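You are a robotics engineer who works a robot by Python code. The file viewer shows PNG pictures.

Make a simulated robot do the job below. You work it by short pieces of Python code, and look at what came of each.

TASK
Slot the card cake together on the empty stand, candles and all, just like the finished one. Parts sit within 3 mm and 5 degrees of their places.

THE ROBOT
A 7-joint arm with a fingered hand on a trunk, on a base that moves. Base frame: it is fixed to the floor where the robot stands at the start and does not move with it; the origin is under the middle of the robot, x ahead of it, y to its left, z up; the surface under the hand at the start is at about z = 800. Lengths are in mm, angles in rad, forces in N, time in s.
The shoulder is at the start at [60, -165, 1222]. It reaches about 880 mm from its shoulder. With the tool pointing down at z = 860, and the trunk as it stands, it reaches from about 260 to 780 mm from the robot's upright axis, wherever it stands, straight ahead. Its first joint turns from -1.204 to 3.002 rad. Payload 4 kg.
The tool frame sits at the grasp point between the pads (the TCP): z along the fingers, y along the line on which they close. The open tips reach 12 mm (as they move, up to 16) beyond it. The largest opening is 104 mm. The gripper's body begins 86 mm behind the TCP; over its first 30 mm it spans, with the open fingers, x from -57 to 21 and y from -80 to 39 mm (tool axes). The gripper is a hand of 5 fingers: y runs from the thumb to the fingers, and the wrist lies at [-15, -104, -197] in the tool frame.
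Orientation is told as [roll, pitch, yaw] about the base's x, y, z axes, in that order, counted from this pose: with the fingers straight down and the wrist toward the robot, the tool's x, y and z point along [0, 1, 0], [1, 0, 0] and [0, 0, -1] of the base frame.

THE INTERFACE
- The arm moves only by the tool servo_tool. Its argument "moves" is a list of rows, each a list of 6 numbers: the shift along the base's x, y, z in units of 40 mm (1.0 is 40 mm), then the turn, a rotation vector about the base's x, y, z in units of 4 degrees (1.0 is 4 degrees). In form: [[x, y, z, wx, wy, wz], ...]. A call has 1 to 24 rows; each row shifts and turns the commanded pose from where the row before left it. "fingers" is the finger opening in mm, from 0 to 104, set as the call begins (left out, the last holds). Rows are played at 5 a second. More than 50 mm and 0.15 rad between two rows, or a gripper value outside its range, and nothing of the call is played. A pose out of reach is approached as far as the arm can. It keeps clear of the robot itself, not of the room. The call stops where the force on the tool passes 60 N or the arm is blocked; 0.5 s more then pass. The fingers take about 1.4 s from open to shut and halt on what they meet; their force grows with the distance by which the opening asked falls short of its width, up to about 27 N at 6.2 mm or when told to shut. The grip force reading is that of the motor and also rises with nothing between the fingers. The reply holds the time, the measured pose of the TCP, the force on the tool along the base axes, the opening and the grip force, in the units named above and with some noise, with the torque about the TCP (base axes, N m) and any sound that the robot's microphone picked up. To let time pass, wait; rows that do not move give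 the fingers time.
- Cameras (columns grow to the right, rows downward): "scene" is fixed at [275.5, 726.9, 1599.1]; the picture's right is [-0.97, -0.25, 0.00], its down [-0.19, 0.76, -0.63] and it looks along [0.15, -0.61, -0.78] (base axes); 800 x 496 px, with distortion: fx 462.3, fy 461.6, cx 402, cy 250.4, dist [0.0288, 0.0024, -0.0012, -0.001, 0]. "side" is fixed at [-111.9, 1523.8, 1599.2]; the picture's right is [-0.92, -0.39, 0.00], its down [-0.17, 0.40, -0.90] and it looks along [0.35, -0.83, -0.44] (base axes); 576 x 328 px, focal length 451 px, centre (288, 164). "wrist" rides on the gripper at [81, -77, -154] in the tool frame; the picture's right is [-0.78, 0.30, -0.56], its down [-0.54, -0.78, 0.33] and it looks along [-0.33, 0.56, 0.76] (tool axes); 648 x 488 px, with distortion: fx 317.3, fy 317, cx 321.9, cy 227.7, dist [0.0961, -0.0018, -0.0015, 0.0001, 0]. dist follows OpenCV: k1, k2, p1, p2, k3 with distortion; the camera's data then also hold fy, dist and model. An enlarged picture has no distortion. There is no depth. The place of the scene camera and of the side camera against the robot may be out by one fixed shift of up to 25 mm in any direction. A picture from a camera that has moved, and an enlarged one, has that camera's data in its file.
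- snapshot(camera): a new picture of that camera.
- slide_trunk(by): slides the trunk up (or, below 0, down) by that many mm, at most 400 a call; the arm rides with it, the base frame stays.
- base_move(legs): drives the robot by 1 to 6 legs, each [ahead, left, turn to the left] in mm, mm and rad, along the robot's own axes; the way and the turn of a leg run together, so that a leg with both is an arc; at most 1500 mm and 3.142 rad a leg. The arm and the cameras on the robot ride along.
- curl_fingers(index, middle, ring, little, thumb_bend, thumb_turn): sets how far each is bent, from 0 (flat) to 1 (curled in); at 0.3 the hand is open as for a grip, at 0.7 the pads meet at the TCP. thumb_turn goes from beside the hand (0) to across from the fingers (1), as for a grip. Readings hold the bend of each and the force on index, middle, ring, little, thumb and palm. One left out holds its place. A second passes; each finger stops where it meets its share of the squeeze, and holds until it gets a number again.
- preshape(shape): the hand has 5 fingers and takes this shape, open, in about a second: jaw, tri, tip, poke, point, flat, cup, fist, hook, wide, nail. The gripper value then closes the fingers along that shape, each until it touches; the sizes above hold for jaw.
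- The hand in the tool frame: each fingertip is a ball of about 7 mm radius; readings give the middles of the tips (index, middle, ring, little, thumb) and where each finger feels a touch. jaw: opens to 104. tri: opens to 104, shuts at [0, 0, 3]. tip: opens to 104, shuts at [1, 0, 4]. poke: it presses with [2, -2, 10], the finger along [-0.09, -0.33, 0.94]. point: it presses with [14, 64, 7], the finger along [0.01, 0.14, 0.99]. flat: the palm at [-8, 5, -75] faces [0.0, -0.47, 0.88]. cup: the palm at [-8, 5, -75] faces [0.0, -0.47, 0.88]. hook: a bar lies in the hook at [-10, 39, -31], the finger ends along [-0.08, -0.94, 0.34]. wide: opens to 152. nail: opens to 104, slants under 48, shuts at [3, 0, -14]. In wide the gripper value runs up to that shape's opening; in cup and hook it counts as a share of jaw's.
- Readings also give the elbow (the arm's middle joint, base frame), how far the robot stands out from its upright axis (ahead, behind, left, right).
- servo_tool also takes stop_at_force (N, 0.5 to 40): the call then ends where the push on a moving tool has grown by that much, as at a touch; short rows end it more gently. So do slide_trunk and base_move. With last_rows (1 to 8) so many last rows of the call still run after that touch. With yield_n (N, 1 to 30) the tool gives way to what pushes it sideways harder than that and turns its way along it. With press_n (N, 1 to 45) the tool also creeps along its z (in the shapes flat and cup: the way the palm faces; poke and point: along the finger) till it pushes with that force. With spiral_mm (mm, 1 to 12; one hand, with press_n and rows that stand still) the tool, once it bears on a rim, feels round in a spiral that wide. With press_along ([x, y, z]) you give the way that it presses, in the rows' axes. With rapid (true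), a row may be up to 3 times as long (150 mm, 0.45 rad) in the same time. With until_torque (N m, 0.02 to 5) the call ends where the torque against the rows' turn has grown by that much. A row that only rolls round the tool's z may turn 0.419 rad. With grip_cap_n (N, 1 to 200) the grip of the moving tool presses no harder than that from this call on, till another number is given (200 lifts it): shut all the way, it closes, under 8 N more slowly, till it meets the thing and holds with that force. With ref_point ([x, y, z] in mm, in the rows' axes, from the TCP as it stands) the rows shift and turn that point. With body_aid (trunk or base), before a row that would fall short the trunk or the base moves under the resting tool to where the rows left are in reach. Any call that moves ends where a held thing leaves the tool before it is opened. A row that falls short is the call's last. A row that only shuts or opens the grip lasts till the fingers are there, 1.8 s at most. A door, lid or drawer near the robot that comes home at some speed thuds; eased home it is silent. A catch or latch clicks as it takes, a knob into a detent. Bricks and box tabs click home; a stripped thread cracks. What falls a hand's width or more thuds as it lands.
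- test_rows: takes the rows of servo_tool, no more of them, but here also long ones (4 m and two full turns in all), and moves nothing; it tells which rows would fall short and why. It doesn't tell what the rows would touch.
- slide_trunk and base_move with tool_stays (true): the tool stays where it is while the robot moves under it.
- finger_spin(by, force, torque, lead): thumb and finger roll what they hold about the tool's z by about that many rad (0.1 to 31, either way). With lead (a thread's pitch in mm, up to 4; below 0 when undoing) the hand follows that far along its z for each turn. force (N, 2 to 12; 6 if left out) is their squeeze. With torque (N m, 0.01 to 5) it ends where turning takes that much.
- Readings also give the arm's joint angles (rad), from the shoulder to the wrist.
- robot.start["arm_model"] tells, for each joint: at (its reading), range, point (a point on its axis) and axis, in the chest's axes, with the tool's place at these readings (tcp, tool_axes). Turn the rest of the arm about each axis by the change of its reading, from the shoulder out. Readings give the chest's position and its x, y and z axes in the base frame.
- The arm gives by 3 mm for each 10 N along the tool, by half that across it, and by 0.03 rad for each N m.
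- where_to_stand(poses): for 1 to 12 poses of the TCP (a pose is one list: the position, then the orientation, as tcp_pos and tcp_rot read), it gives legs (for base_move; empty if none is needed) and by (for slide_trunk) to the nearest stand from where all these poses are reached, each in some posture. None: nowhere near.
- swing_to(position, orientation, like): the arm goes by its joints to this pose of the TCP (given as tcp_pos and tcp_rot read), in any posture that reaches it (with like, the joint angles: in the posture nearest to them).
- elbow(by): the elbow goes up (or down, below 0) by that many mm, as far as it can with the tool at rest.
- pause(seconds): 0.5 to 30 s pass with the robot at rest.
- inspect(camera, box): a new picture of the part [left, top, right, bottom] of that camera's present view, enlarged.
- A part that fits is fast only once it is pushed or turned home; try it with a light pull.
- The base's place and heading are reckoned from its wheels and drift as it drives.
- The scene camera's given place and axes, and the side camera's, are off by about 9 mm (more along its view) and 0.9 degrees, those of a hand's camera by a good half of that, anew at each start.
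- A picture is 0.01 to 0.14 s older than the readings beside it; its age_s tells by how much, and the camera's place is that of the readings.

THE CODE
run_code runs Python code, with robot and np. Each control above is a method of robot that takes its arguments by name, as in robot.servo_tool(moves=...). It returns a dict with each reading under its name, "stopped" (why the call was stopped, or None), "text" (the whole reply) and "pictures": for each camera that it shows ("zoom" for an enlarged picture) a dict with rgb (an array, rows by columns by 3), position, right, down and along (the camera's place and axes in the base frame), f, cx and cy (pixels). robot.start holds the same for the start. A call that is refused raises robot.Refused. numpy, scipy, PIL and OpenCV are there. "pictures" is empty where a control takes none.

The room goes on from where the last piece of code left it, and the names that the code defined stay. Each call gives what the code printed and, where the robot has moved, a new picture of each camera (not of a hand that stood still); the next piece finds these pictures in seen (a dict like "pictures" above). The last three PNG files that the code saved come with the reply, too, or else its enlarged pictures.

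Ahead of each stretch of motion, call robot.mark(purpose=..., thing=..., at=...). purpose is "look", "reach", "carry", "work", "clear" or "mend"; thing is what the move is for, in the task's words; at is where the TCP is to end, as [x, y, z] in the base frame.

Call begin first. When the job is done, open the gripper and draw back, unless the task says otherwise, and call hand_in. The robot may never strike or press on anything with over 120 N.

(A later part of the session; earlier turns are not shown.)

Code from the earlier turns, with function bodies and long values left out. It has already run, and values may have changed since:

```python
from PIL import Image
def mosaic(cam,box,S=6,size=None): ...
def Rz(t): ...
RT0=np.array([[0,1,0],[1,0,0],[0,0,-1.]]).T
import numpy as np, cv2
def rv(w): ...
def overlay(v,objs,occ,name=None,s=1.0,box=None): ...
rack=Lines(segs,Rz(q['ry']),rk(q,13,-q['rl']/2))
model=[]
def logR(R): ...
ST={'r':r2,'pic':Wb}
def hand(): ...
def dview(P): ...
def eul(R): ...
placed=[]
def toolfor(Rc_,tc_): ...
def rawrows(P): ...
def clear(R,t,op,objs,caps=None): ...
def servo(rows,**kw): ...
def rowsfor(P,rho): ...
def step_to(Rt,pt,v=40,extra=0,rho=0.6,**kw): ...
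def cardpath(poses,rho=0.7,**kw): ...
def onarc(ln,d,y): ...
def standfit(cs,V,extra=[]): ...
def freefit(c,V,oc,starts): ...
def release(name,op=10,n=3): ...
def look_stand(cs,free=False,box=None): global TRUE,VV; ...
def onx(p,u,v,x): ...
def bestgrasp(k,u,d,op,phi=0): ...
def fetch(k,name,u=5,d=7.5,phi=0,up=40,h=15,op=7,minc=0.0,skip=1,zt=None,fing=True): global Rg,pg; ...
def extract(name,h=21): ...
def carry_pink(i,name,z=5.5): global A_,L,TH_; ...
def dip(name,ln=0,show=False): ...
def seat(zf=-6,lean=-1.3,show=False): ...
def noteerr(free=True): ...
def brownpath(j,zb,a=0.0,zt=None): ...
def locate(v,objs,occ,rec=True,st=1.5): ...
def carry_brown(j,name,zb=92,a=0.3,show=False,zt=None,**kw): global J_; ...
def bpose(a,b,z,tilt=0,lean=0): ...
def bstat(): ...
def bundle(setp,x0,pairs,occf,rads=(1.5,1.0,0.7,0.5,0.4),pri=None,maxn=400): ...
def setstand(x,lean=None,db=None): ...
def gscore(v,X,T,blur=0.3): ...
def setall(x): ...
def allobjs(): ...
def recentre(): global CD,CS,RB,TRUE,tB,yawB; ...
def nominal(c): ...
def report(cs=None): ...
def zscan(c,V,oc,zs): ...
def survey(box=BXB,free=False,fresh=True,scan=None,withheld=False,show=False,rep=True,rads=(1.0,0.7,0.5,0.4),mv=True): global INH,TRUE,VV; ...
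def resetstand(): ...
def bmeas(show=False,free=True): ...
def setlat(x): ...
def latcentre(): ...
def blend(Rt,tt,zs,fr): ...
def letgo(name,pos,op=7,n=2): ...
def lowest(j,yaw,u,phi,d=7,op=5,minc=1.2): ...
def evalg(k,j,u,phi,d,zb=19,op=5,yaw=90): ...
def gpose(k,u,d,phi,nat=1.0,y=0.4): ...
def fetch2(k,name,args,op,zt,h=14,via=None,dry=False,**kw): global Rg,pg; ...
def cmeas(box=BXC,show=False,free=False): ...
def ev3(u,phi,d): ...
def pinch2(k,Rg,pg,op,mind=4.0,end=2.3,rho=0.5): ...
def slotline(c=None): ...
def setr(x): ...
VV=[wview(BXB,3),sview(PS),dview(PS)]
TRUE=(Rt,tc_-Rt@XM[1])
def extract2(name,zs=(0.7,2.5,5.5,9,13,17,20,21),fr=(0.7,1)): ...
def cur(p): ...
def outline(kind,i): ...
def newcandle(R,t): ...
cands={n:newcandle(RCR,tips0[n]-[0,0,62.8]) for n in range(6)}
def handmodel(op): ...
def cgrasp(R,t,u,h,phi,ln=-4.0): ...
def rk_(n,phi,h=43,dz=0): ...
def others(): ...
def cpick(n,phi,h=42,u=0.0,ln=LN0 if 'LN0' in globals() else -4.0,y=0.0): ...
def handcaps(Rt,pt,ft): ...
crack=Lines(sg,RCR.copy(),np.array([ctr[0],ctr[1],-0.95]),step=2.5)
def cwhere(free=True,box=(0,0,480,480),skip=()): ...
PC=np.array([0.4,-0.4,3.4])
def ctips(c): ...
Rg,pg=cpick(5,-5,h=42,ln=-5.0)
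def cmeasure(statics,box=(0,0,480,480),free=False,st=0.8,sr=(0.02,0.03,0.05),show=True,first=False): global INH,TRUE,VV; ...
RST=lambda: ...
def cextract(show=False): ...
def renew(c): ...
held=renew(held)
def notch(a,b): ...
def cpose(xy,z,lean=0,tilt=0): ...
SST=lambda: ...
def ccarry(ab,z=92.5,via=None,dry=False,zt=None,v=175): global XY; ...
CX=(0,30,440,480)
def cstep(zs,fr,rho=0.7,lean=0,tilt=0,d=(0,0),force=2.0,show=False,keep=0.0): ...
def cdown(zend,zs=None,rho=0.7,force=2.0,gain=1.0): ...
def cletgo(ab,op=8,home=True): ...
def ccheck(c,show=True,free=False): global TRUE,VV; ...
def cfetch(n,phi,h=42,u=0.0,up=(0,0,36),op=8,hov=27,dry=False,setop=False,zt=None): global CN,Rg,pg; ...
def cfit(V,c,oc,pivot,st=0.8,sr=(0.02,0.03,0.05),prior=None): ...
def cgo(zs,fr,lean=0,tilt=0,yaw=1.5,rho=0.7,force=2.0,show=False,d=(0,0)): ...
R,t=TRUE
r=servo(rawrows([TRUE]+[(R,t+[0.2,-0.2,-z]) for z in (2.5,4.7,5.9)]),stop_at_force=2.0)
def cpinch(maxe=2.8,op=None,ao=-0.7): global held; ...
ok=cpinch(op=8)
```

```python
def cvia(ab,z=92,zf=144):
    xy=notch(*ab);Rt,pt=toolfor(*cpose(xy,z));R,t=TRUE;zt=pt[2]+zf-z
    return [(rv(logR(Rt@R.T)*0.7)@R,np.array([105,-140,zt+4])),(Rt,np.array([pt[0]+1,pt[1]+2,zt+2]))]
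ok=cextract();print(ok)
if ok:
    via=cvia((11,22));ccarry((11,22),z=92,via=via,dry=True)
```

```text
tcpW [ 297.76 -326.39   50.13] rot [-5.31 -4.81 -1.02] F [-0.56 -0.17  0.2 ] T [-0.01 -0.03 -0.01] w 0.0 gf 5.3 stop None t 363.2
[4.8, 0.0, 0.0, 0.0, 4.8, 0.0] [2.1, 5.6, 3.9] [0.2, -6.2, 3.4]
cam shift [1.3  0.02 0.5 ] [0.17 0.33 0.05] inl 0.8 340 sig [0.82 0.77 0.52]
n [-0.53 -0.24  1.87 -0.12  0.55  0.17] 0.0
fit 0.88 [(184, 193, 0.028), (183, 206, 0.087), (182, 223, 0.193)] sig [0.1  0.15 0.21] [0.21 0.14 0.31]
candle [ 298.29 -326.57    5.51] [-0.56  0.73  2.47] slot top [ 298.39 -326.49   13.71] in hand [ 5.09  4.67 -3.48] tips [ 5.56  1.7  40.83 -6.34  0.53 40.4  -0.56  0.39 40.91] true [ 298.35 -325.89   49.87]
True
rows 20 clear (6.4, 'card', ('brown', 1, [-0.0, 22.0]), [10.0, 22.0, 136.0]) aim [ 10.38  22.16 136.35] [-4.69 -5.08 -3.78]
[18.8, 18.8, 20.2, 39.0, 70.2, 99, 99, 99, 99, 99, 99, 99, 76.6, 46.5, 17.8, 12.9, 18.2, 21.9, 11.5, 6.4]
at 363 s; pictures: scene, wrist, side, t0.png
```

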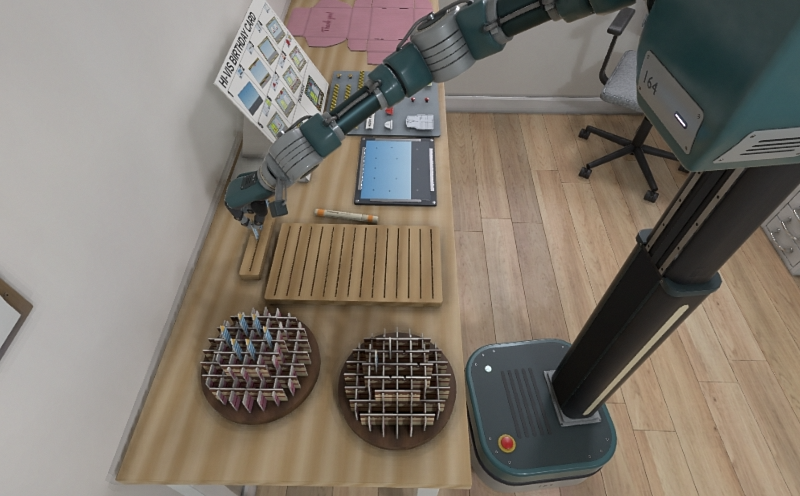

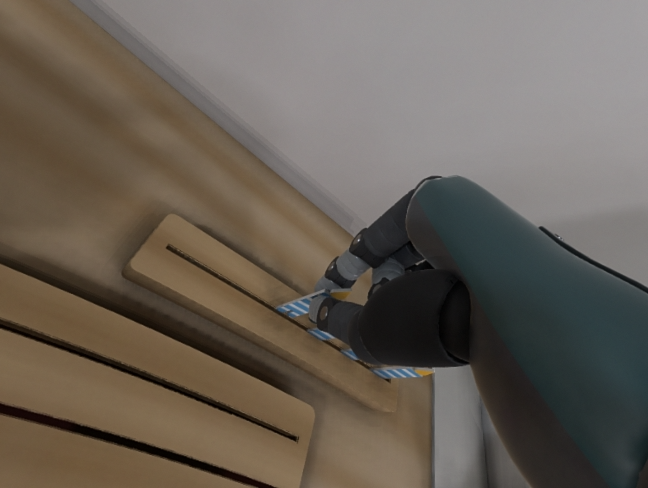

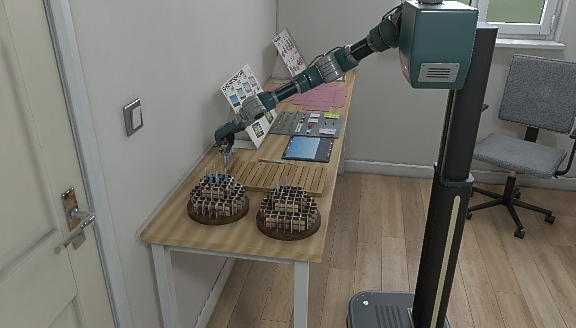

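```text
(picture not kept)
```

```python
ccarry((11,22),z=94,via=cvia((11,22),94,146))
```

```text
rows 20 clear (8.4, 'card', ('brown', 1, [-0.0, 22.0]), [10.0, 22.0, 138.0]) aim [ 10.38  22.16 138.35] [-4.69 -5.08 -3.78]
tcpW [  9.24  22.05 136.71] rot [-4.75 -5.38 -3.74] F [-0.46 -0.19 -0.5 ] T [ 0.04 -0.    0.04] w 0.0 gf 5.1 stop None t 368.4
[5.1, 0.0, 0.1, 0.0, 5.0, 0.1] [10.86 21.89]
cam shift [0.9  0.68 1.38] [-0.05  0.05 -0.  ] inl 0.84 4889 sig [0.05 0.08 0.08]
n [-0.36  0.46 -0.25 -0.12 -0.24  0.05] 0.33
fit 0.87 [(192, 200, 0.018), (108, 138, 0.062), (194, 228, 0.158)] sig [0.06 0.1  0.13] [0.18 0.1  0.31]
candle [10.09 22.82 94.11] [ 0.13  0.83 -0.5 ] slot top [ 10.21  22.8  102.31] in hand [ 6.19  4.88 -3.27] tips [ 5.75  1.62 39.27 -5.78  1.11 40.31 -0.73  0.01 40.54] true [ 10.02  22.61 138.1 ]
at 368 s; pictures: scene, wrist, side, cm143.png
```

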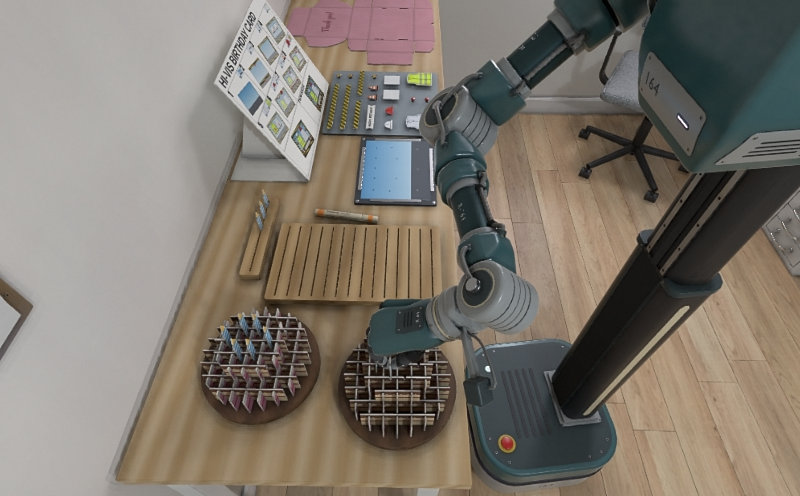

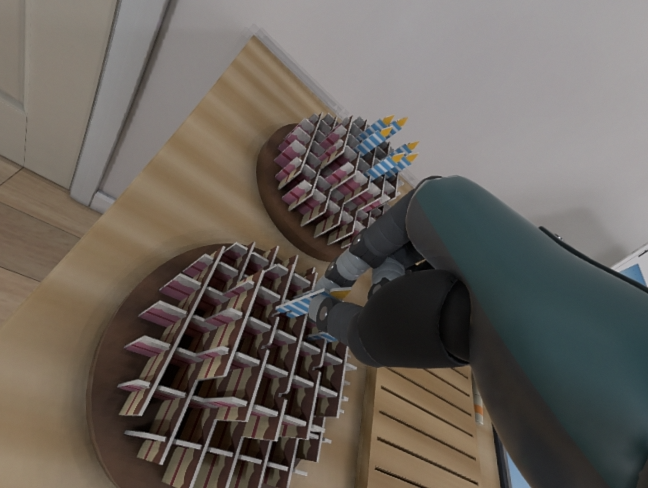

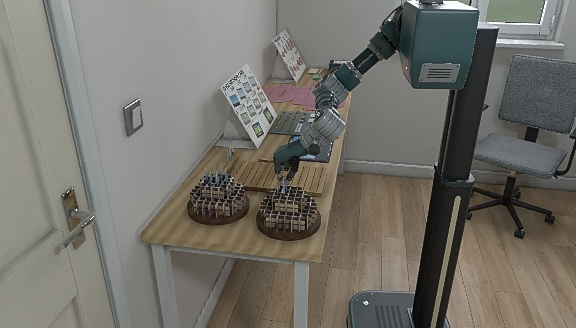

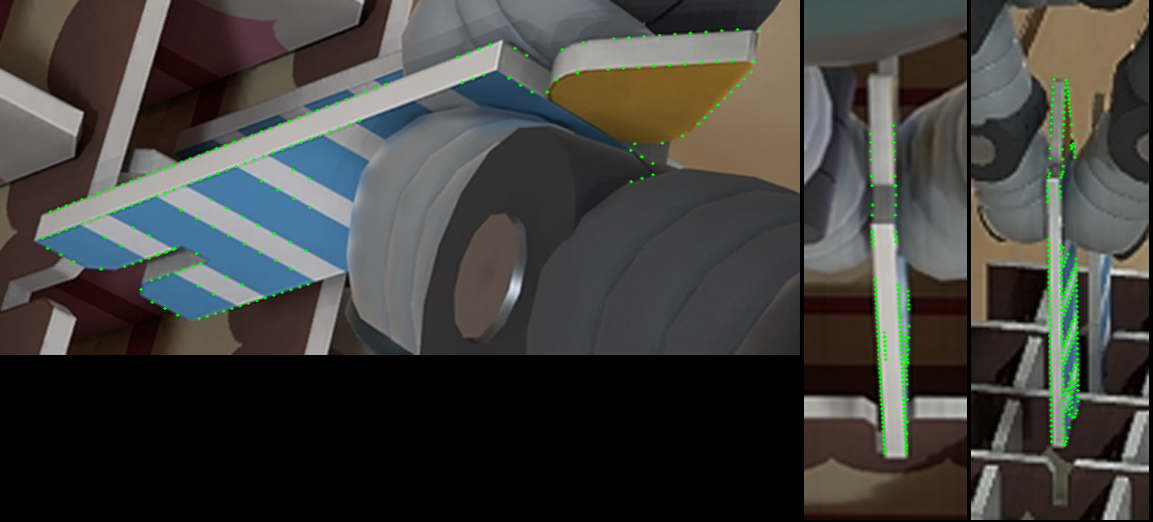

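```python
cgo([92.5,90,87,84,81.5,80.3],[0.6,1],lean=0.3,tilt=0.1,yaw=0.3,rho=0.6)
```

```text
total [  0.34  -0.9  -13.81] [-0.03 -0.54  0.8 ]
tcpW [  8.98  20.69 124.48] rot [-4.73 -5.68 -3.23] F [-0.34 -0.12 -0.5 ] T [ 0.01  0.04 -0.03] w 0.0 gf 4.9 stop None t 370.0
[5.4, 0.1, 0.0, 0.1, 5.3, 0.1] [1.9, 6.4, 4.1] [1.2, -5.5, 3.0]
cam shift [0.43 1.35 0.4 ] [ 0.   -0.09 -0.  ] inl 0.83 4633 sig [0.05 0.08 0.08]
n [-0.89  0.52  0.61  0.02  0.02 -0.26] 0.0
fit 0.9 [(185, 192, 0.02), (113, 133, 0.075), (149, 174, 0.113)] sig [0.06 0.1  0.13] [0.18 0.1  0.32]
candle [10.   22.23 81.04] [0.05 0.4  0.13] slot top [10.06 22.22 89.24] in hand [ 6.17  4.77 -3.38] tips [ 6.21  1.05 40.44 -5.76  1.09 40.28 -0.7  -0.02 40.51] true [  9.62  22.05 125.  ]
off foot [-0.87  0.34] slot [-0.81  0.33]
at 370 s; pictures: scene, wrist, side, t0.png
```

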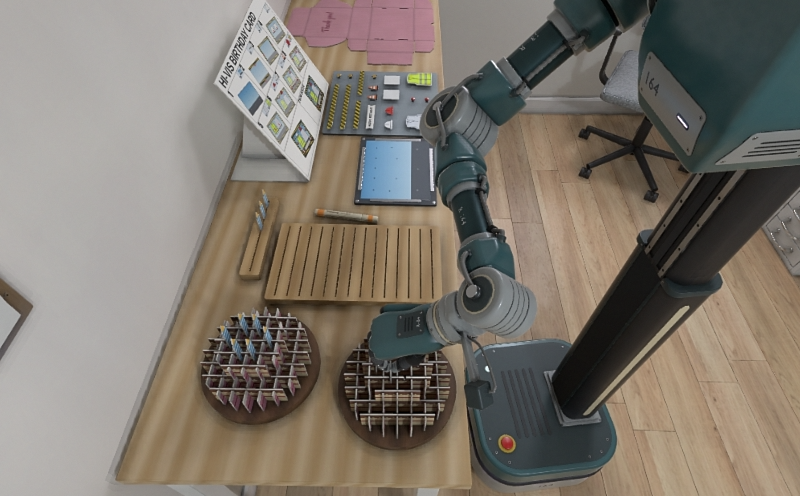

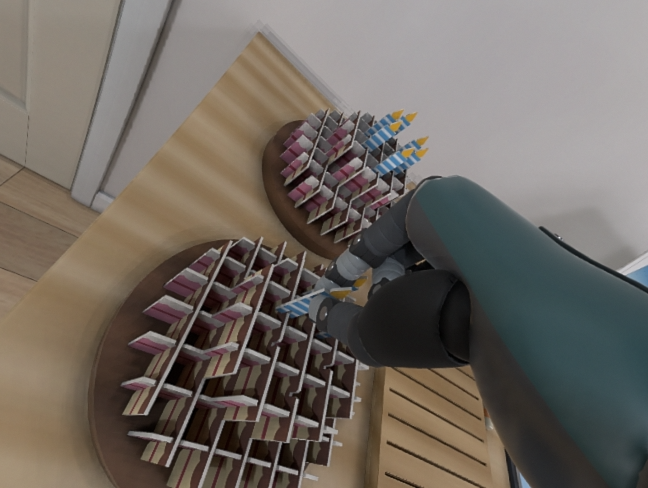

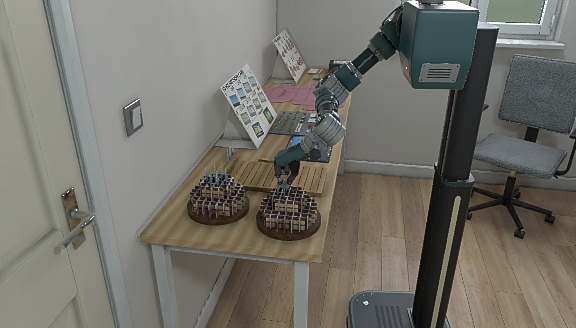

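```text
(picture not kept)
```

```python
f=cgo([80,77.5,74.5,72,70],[0.7,1],lean=0.2,tilt=0,yaw=0.3,rho=0.8)
def good(zmax=72.5): return abs(held.t[0]-XY[0])<1 and abs(held.t[1]-XY[1])<1 and held.t[2]<zmax and np.abs(eul(held.R)).max()<2.5
if f>0.75 and good():
    cletgo((11,22),op=8,home=False);ccheck(held)
```

```text
total [  0.69  -0.3  -11.04] [-0.05 -0.2   0.17]
tcpW [  9.94  22.49 113.02] rot [-4.63 -6.17 -2.81] F [ 0.19 -0.05  0.5 ] T [-0.02 -0.03  0.02] w 0.0 gf 4.9 stop None t 371.6
[5.2, 0.0, 0.0, 0.1, 5.1, 0.0] [1.9, 6.4, 4.1] [0.6, -6.9, 2.9]
cam shift [ 0.55 -0.6   0.08] [-0.04 -0.02  0.02] inl 0.82 4320 sig [0.05 0.08 0.08]
n [-0.46  0.48 -0.27  0.07 -0.18  0.09] 0.0
fit 0.95 [(167, 173, 0.022), (118, 118, 0.039), (120, 134, 0.129)] sig [0.06 0.1  0.14] [0.19 0.1  0.38]
candle [11.12 22.07 69.13] [ 0.39 -0.65  0.57] slot top [11.03 22.01 77.33] in hand [ 5.53  5.11 -3.31] tips [ 6.8   1.22 40.48 -6.61  0.75 40.47 -0.11  0.16 40.63] true [ 10.56  21.81 113.2 ]
off foot [0.27 0.18] slot [0.16 0.12]
tcpW [  9.88  22.57 113.04] rot [-4.64 -6.17 -2.8 ] F [ 0.17 -0.15 -0.1 ] T [ 0.02  0.01 -0.01] w 7.1 gf 0.1 stop None t 373.3
[  1.1  10.8   4.6  -9.1  -4.  -47.4   0.4 -11.4   3.1] [0.0, 0.0, 0.0, 0.1, 0.0, 0.0] []
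cam shift [ 0.6  -0.3  -0.17] [-0.05 -0.02  0.02] inl 0.84 4337 sig [0.05 0.08 0.07]
true [ 10.56  22.18 112.98] [-4.69 -6.19 -2.79]
n [-0.46  0.85 -0.49  0.06 -0.18  0.09] 0.0
fit 0.97
candle (11, 22) d [-0.   0.1  0. ] rot [-0.1 -0.   0.6]
tips [ 10.87   0.16  40.59 -11.36   0.82  39.71  -0.41   0.18  40.62]
at 373 s; pictures: scene, wrist, side, t1.png, t0.png, cc146.png
```

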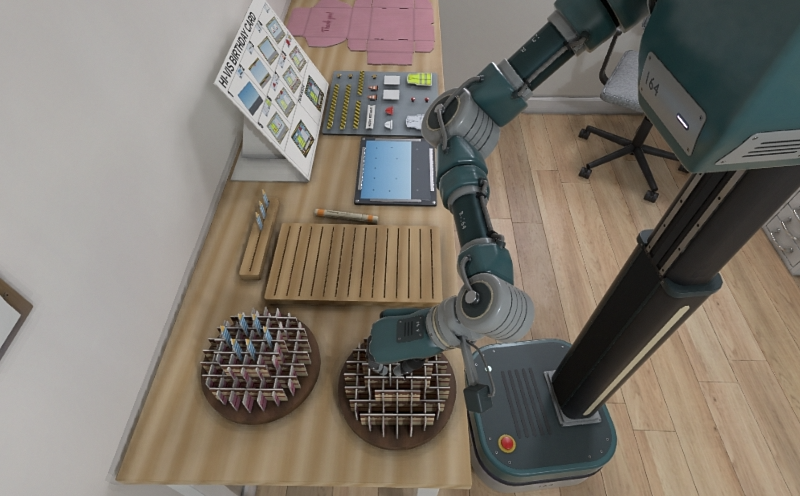

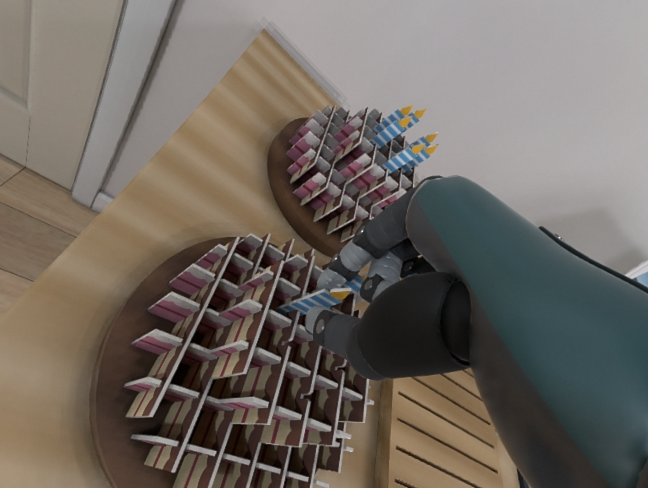

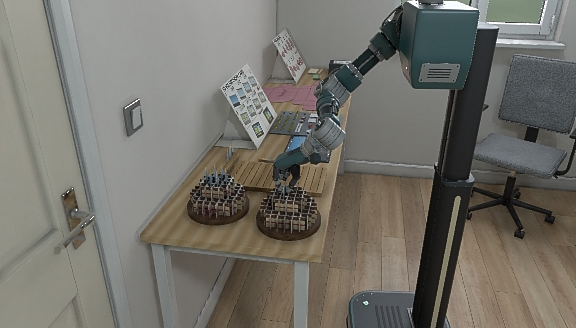

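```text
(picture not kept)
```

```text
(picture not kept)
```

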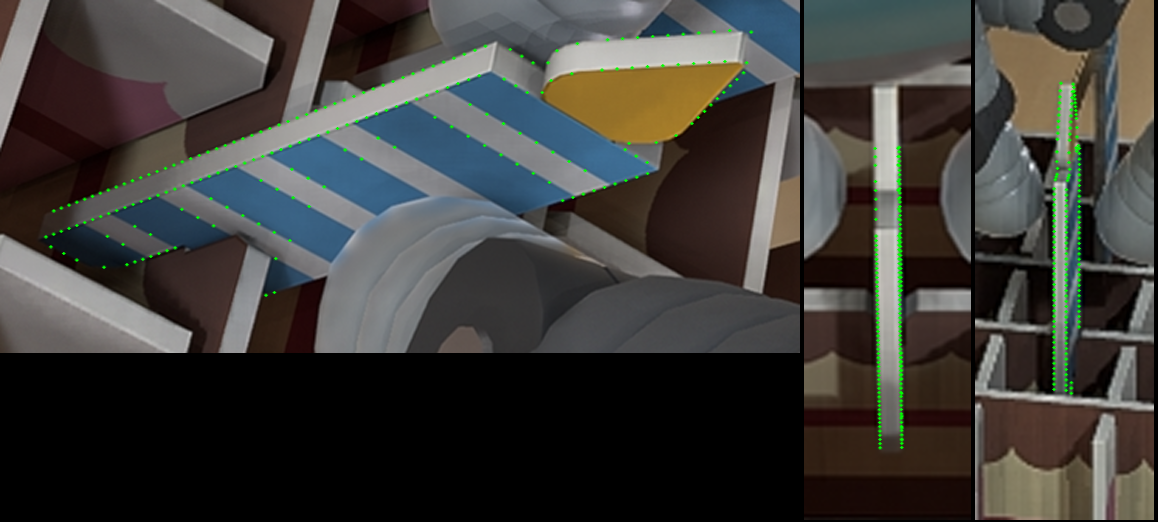

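```python
for ph in (-36,-40,-44):
  for h in (44,45):
    print(ph,h,[[clear(*cgrasp(np.eye(3),np.array([-11,b,68.8+dz]),1.0,h,ph,ln=-5.5),op,placed)[:2] for op,dz in ((0,6),(0,3),(5,6),(5,3))] for b in (-22,)])
cfetch(2,-41,h=44.3,u=1.0,up=(0,-2,42),dry=True,hov=30)
```

```text
-36 44 [[(3.4, 'idx3'), (2.6, 'idx2'), (1.7, 'idx3'), (1.2, 'idx3')]]
-36 45 [[(3.6, 'idx3'), (2.9, 'idx2'), (1.8, 'idx3'), (1.3, 'idx3')]]
-40 44 [[(3.5, 'idx3'), (3.0, 'idx3'), (1.8, 'idx3'), (1.4, 'idx3')]]
-40 45 [[(3.7, 'idx3'), (3.1, 'idx3'), (1.9, 'idx3'), (1.5, 'idx3')]]
-44 44 [[(3.6, 'idx3'), (3.1, 'idx3'), (1.8, 'idx3'), (1.5, 'idx3')]]
-44 45 [[(3.8, 'idx3'), (3.3, 'idx3'), (2.0, 'idx3'), (1.6, 'idx3')]]
rows 19 clear (2.4, 'th3', ('candle', 0, [11.0, 22.0]), [11.0, 22.0, 122.0]) aim [ 297.96 -356.58   64.35] [-41.02  -4.31   0.52]
[2.4, 2.4, 8.1, 14.3, 25.5, 54.0, 83.0, 99, 99, 99, 99, 99, 99, 99, 69.8, 45.5, 24.4, 12.0, 6.8]
at 373 s; pictures: none, as the robot has not moved
```

```python
cfetch(2,-41,h=44,u=1.0,up=(0,-2,42),hov=28)
oc=others()+[hand()];Image.fromarray(overlay(VV[0],[rack,crack]+model+list(cands.values()),oc,None,0.7)).save('c12.png')
```

```text
rows 19 clear (2.4, 'th3', ('candle', 0, [11.0, 22.0]), [11.0, 22.0, 122.0]) aim [ 297.96 -356.58   62.05] [-41.02  -4.31   0.52]
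[2.4, 2.4, 8.4, 14.3, 25.8, 54.4, 83.6, 99, 99, 99, 99, 99, 99, 98.4, 68.8, 43.8, 22.4, 9.9, 5.3]
rows 19 clear (2.4, 'th3', ('candle', 0, [11.0, 22.0]), [11.0, 22.0, 122.0]) aim [ 297.96 -356.58   62.05] [-41.02  -4.31   0.52]
tcpW [ 297.49 -355.64   63.01] rot [-41.06  -4.03   0.85] F [-0.65  0.68  0.4 ] T [-0.01 -0.02  0.03] w 7.1 gf 0.0 stop None t 378.0
cam shift [-0.53  1.71 -0.74] [-0.16 -0.19  0.  ] inl 0.91 982 sig [0.16 0.13 0.21]
true [ 297.15 -354.08   62.98] [-41.22  -4.2    0.79]
n [-0.79  2.51  0.92 -0.21  0.19  0.21] 0.25
err [-0.81  2.5   0.93] [-0.21  0.19  0.21] [1.1, 10.8, 4.6] [0.4, -11.4, 3.1]
at 378 s; pictures: scene, wrist, side, t1.png, c12.png
```

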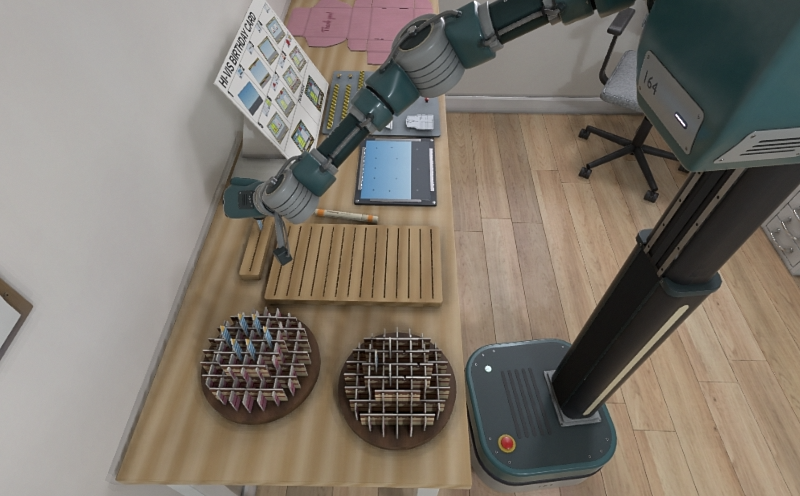

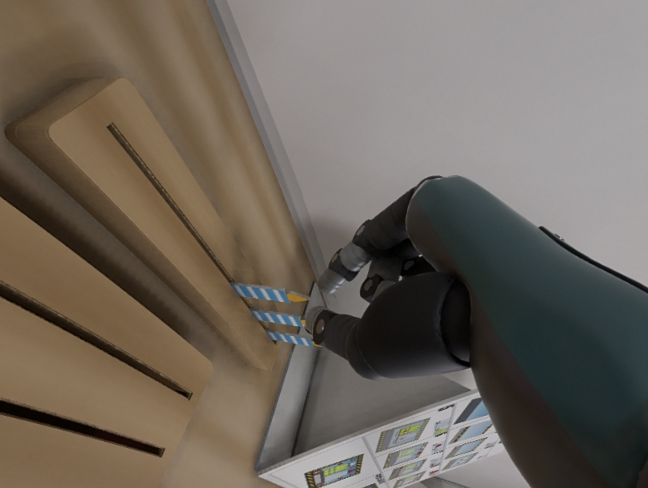

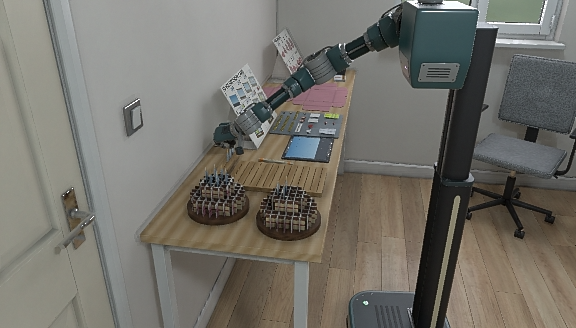

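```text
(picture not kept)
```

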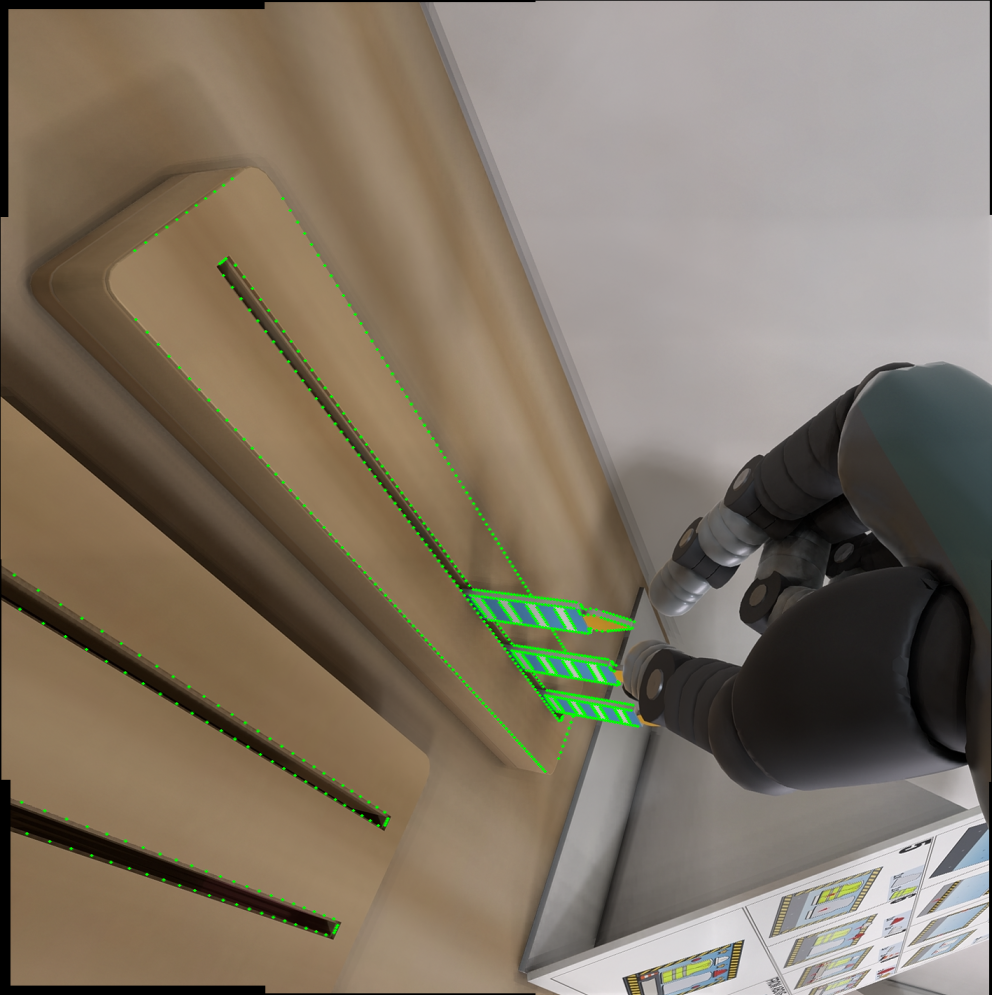

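```python
def cgrasp(R,t,u,h,phi,ln=-5.0,yw=-3.5):
    Rt=R@rv([np.radians(phi),0,0])@rv([0,np.radians(ln),0])@Rz(np.radians(yw))@RT0;return Rt,R@[0,u,h]+t-Rt@PC
Rg,pg=cpick(2,-41,h=44,u=1.0,ln=-5.3)
CB=(205,235,385,370)
ok=cpinch();print(ok)
```

```text
step [  0.07  -2.52 -28.92] [ 0.47 -2.71 -2.64]
tcpW [ 298.13 -356.87   35.35] rot [-40.85  -5.47  -2.19] F [0.   0.41 0.7 ] T [-0.01  0.   -0.01] w 7.1 gf 0.1 stop None t 379.7
cam shift [-0.38  0.49 -1.6 ] [-0.27 -0.25 -0.14] inl 0.85 703 sig [0.15 0.13 0.18]
true [ 297.57 -356.82   34.88] [-41.12  -5.67  -2.4 ]
n [ 0.06  0.73  1.16 -0.34  0.35  0.3 ] 0.0
err [-0.34 -0.21  0.81] [ 10.94   0.73  44.66 -11.31   0.74  43.88  -0.34   0.76  44.82]
tcpW [ 298.09 -357.22   35.52] rot [-40.91  -5.52  -2.23] F [-0.02 -0.1  -0.4 ] T [0.04 0.04 0.01] w 0.3 gf 4.6 stop None t 381.1
[0.8, 5.9, 4.8] [0.2, -6.4, 3.0] [5.8, 0.0, 0.1, 0.0, 5.8, 0.0]
cam shift [-0.01  0.45 -1.33] [-0.28 -0.06 -0.16] inl 0.85 557 sig [0.19 0.13 0.2 ]
n [ 0.18  0.31  1.36 -0.42  0.48  0.26] 0.0
fit 0.88 [(149, 159, 0.025), (125, 153, 0.181)] sig [0.32 0.73 0.31] [0.79 0.34 0.39]
candle [ 297.19 -358.94  -11.98] [ 0.08  0.58 -0.33] slot top [ 297.27 -358.96   -3.78] in hand [ 6.2  41.26 -2.28] tips [ 6.35 -0.78 43.61 -6.07 -0.05 43.96 -0.06 -0.16 44.2 ] true [ 297.69 -357.23   35.07]
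True
at 381 s; pictures: scene, wrist, side, t0.png, t1.png
```

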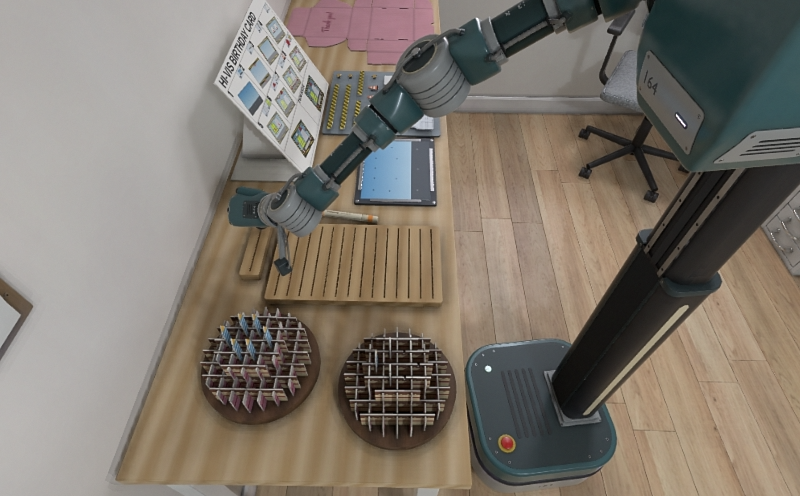

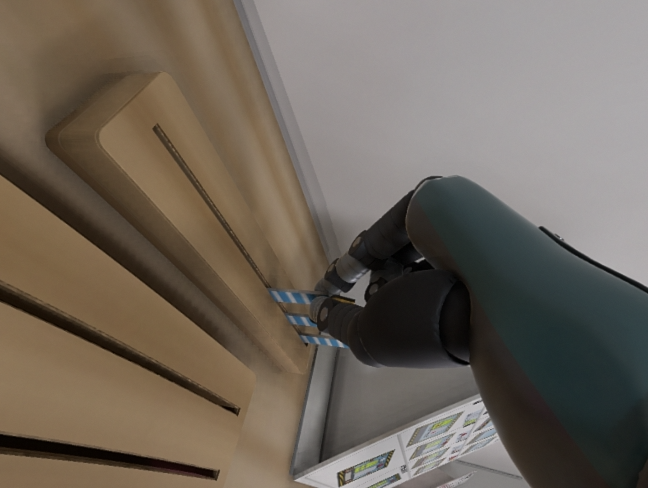

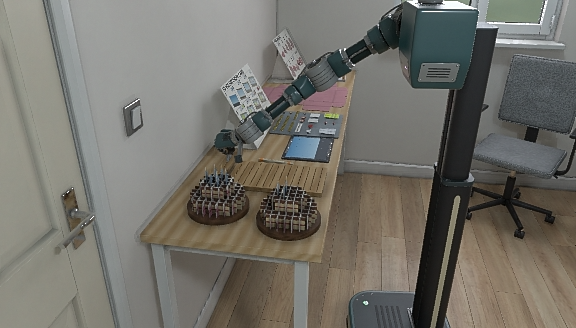

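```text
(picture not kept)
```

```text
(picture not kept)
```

```python
ok=cextract(True);print(ok)
def cvia2(ab,z,pts):
    xy=notch(*ab);Rt,pt=toolfor(*cpose(xy,z));R,t=TRUE
    return [(rv(logR(Rt@R.T)*f)@R,pt+d) for f,d in zip((0.7,1),pts)]
via=cvia2((-11,-22),94,[np.array([70,-140,28.]),np.array([-3,-22,20.])]);ccarry((-11,-22),z=94,via=via,dry=True)
```

```text
tcpW [ 297.53 -357.41   54.94] rot [-41.12  -5.65  -2.43] F [ 0.61 -0.05  0.9 ] T [0.   0.01 0.  ] w 0.3 gf 5.1 stop None t 382.6
[5.8, 0.0, 0.1, 0.0, 5.7, 0.1] [0.8, 5.9, 4.8] [0.2, -6.4, 3.0]
cam shift [-1.13  0.17 -0.25] [-0.04 -0.02  0.01] inl 0.91 735 sig [0.21 0.13 0.21]
n [-0.81  0.29  2.12 -0.37  0.33  0.28] 0.0
fit 0.9 [(213, 223, 0.024), (28, 28, 0.057), (184, 219, 0.152)] sig [0.21 0.49 0.26] [0.57 0.26 0.29]
candle [ 295.27 -359.31    7.71] [-0.12  1.59 -0.14] slot top [ 295.49 -359.29   15.91] in hand [ 7.25 41.   -2.86] tips [ 6.28 -0.61 43.82 -6.14  0.15 43.92 -0.14  0.02 44.29] true [ 296.46 -357.26   54.84]
True
rows 19 clear (8.4, 'card', ('brown', 1, [-0.0, -22.0]), [-11.0, -20.0, 141.0]) aim [-11.21 -19.93 141.14] [-41.02  -7.14  -3.15]
[20.0, 20.0, 21.8, 40.5, 71.1, 99, 99, 99, 99, 99, 99, 99, 84.4, 60.4, 35.5, 24.5, 19.1, 10.7, 8.4]
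at 383 s; pictures: scene, wrist, side, cm150.png
```

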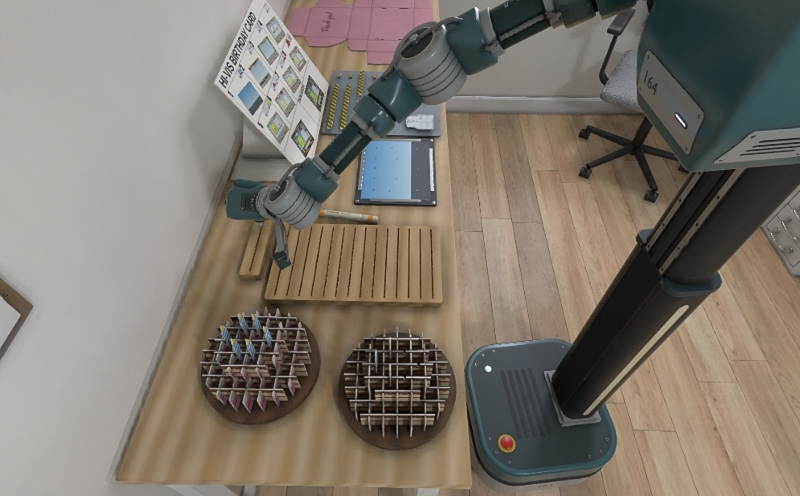

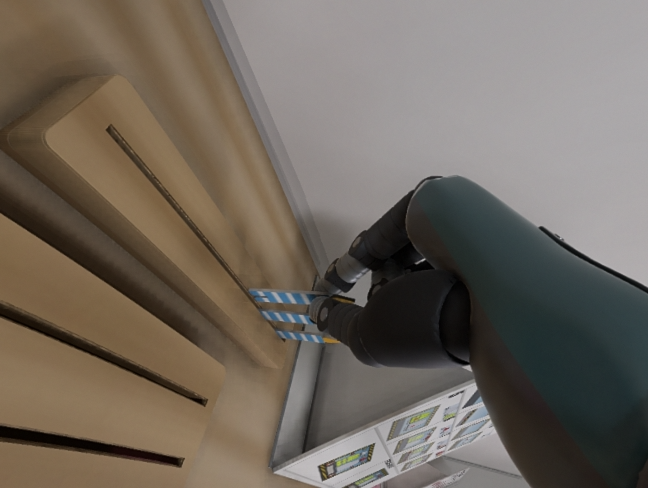

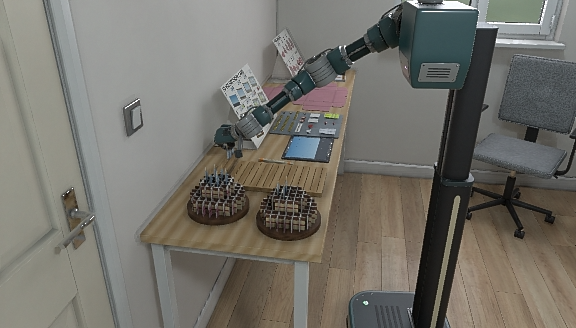

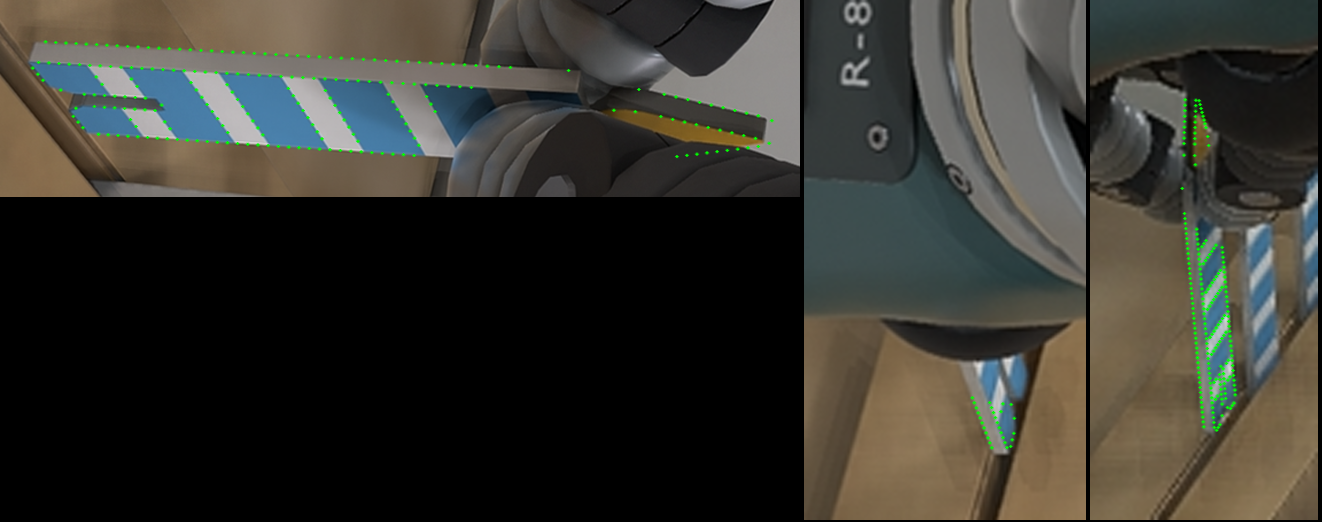

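```python
ccarry((-11,-22),z=94,via=via)
print(ST['r']['text'].split('\n')[-1])
```

```text
rows 19 clear (8.4, 'card', ('brown', 1, [-0.0, -22.0]), [-11.0, -20.0, 141.0]) aim [-11.21 -19.93 141.14] [-41.02  -7.14  -3.15]
tcpW [-12.05 -19.64 141.48] rot [-41.18  -7.08  -3.28] F [-0.51  0.02 -0.3 ] T [ 0.    0.02 -0.01] w 0.3 gf 4.5 stop None t 387.9
[5.6, 0.0, 0.1, 0.0, 5.6, 0.1] [-11.1  -21.89]
cam shift [-0.42  0.31 -0.06] [ 0.03 -0.09  0.15] inl 0.85 4679 sig [0.03 0.05 0.06]
n [-0.77  0.83  0.33 -0.12 -0.08 -0.01] 0.2
fit 0.93 [(215, 222, 0.027), (128, 146, 0.183)] sig [0.13 0.31 0.15] [0.53 0.24 0.29]
candle [-11.45 -20.9   93.7 ] [ 0.55 -0.17 -0.04] slot top [-11.47 -20.98 101.9 ] in hand [ 7.1  41.69 -3.04] tips [ 5.98 -0.38 44.45 -6.44  0.43 44.56 -0.43  0.28 44.92] true [-11.98 -19.11 141.47]
chest axes: [[0.9393, 0.3432, -0.0024], [-0.3432, 0.9393, -0.0003], [0.0021, 0.0011, 1.0]]
at 388 s; pictures: scene, wrist, side, cm151.png
```

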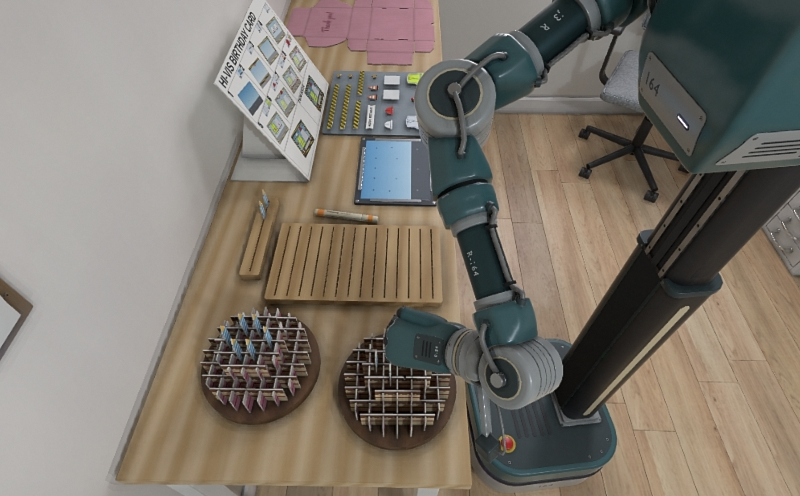

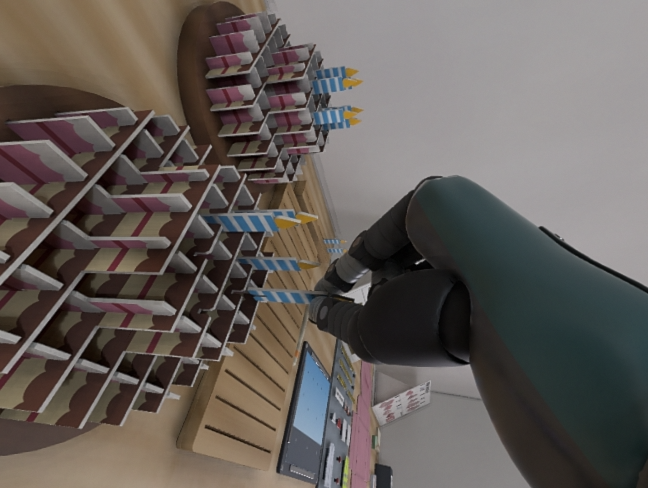

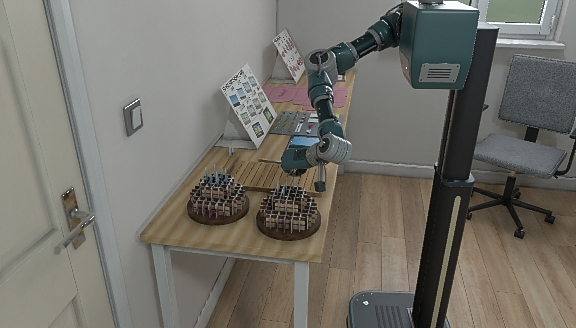

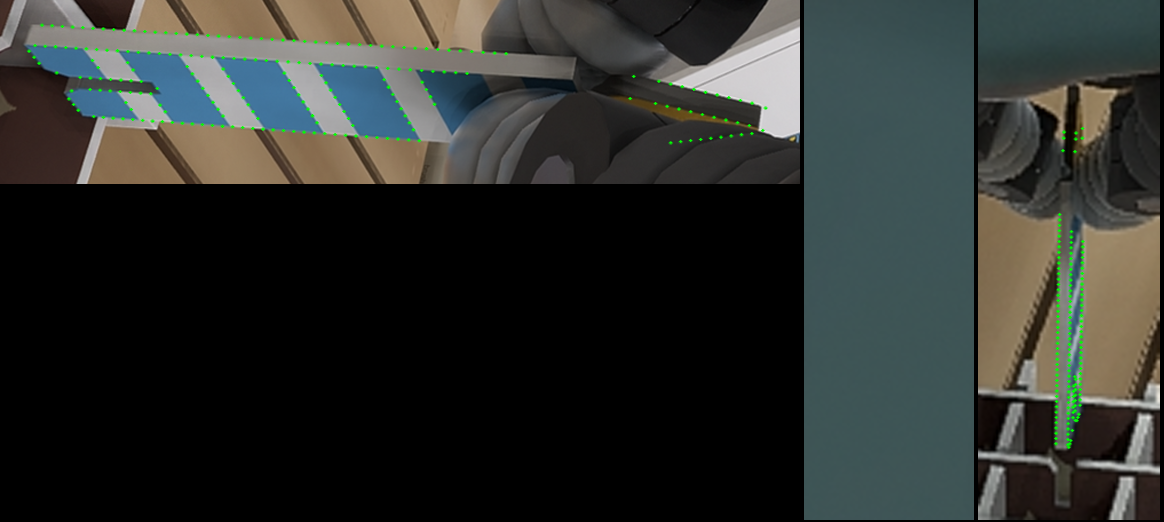

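```python
for z in (81,75,72,69): print(z,[clear(*toolfor(*cpose(XY,z)),op,placed)[:2] for op in (0,5)])
cgo([92,89.5,86.5,83.5,81.5,80.5],[0.6,1],lean=0,tilt=0.2,yaw=0,rho=0.6)
def gapview(name):
    P=np.array([[XY[0]-15,XY[1],80],[XY[0]+35,XY[1],140]]);d=dview(P);w=mosaic('wrist',[240,210,400,340],S=6)
    a=np.asarray(Image.fromarray(d.p['rgb'][:,120:460]).resize((809,780),Image.LANCZOS));b=w['rgb'][:780]
    Image.fromarray(np.hstack([a[:len(b)],b])).save(name)
gapview('gap1.png');print(clear(*TRUE,0,placed))
```

```text
81 [(4.7, 'idx3'), (2.9, 'idx3')]
75 [(3.4, 'idx2'), (1.8, 'idx3')]
72 [(2.5, 'idx2'), (1.2, 'idx3')]
69 [(1.8, 'idx2'), (0.8, 'idx2')]
total [  0.48  -0.68 -13.21] [-0.35  0.17  0.04]
tcpW [-10.72 -20.06 126.98] rot [-41.13  -7.04  -3.2 ] F [ 0.41 -0.   -0.1 ] T [ 0.03 -0.02 -0.03] w 0.3 gf 4.8 stop None t 389.5
[5.6, 0.0, 0.1, 0.0, 5.5, 0.0] [0.8, 5.9, 4.8] [0.2, -6.4, 3.0]
cam shift [-0.58 -0.3  -0.08] [-0.03 -0.15  0.08] inl 0.85 4565 sig [0.02 0.04 0.05]
n [ 0.19 -0.09 -0.89  0.27 -0.2  -0.04] 0.0
fit 0.92 [(203, 211, 0.022), (118, 139, 0.146)] sig [0.14 0.33 0.14] [0.63 0.28 0.3 ]
candle [-10.46 -21.92  79.49] [ 0.6  -0.15 -0.09] slot top [-10.48 -22.01  87.69] in hand [ 7.13 41.75 -3.  ] tips [ 6.03 -0.49 44.4  -6.39  0.32 44.5  -0.38  0.17 44.87] true [-10.93 -20.28 127.2 ]
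off foot [ 0.64 -0.02] slot [ 0.62 -0.12]
(3.7, 'idx3', ('candle', 0, [12.0, -22.0]))
at 390 s; pictures: scene, wrist, side, t0.png, gap1.png
```

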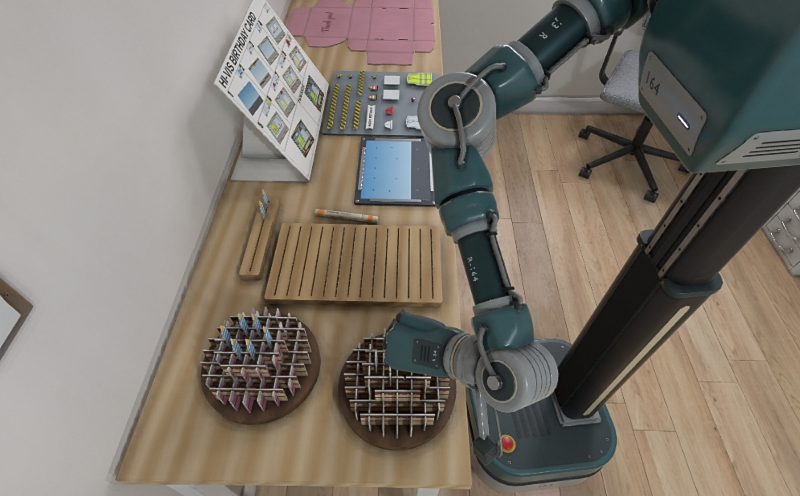

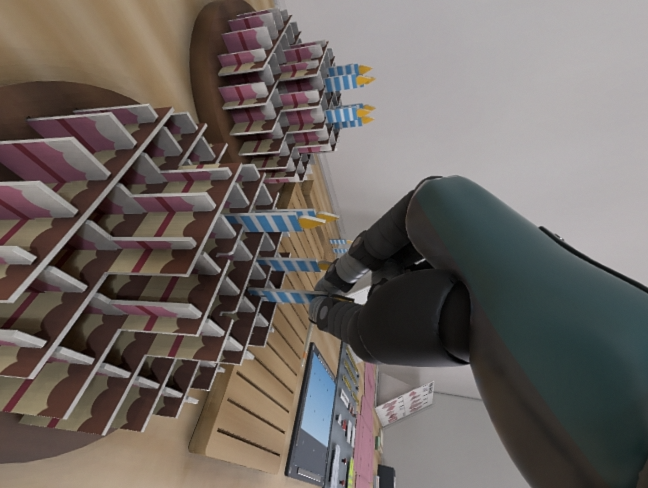

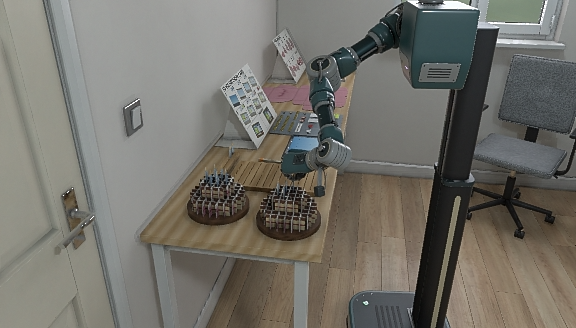

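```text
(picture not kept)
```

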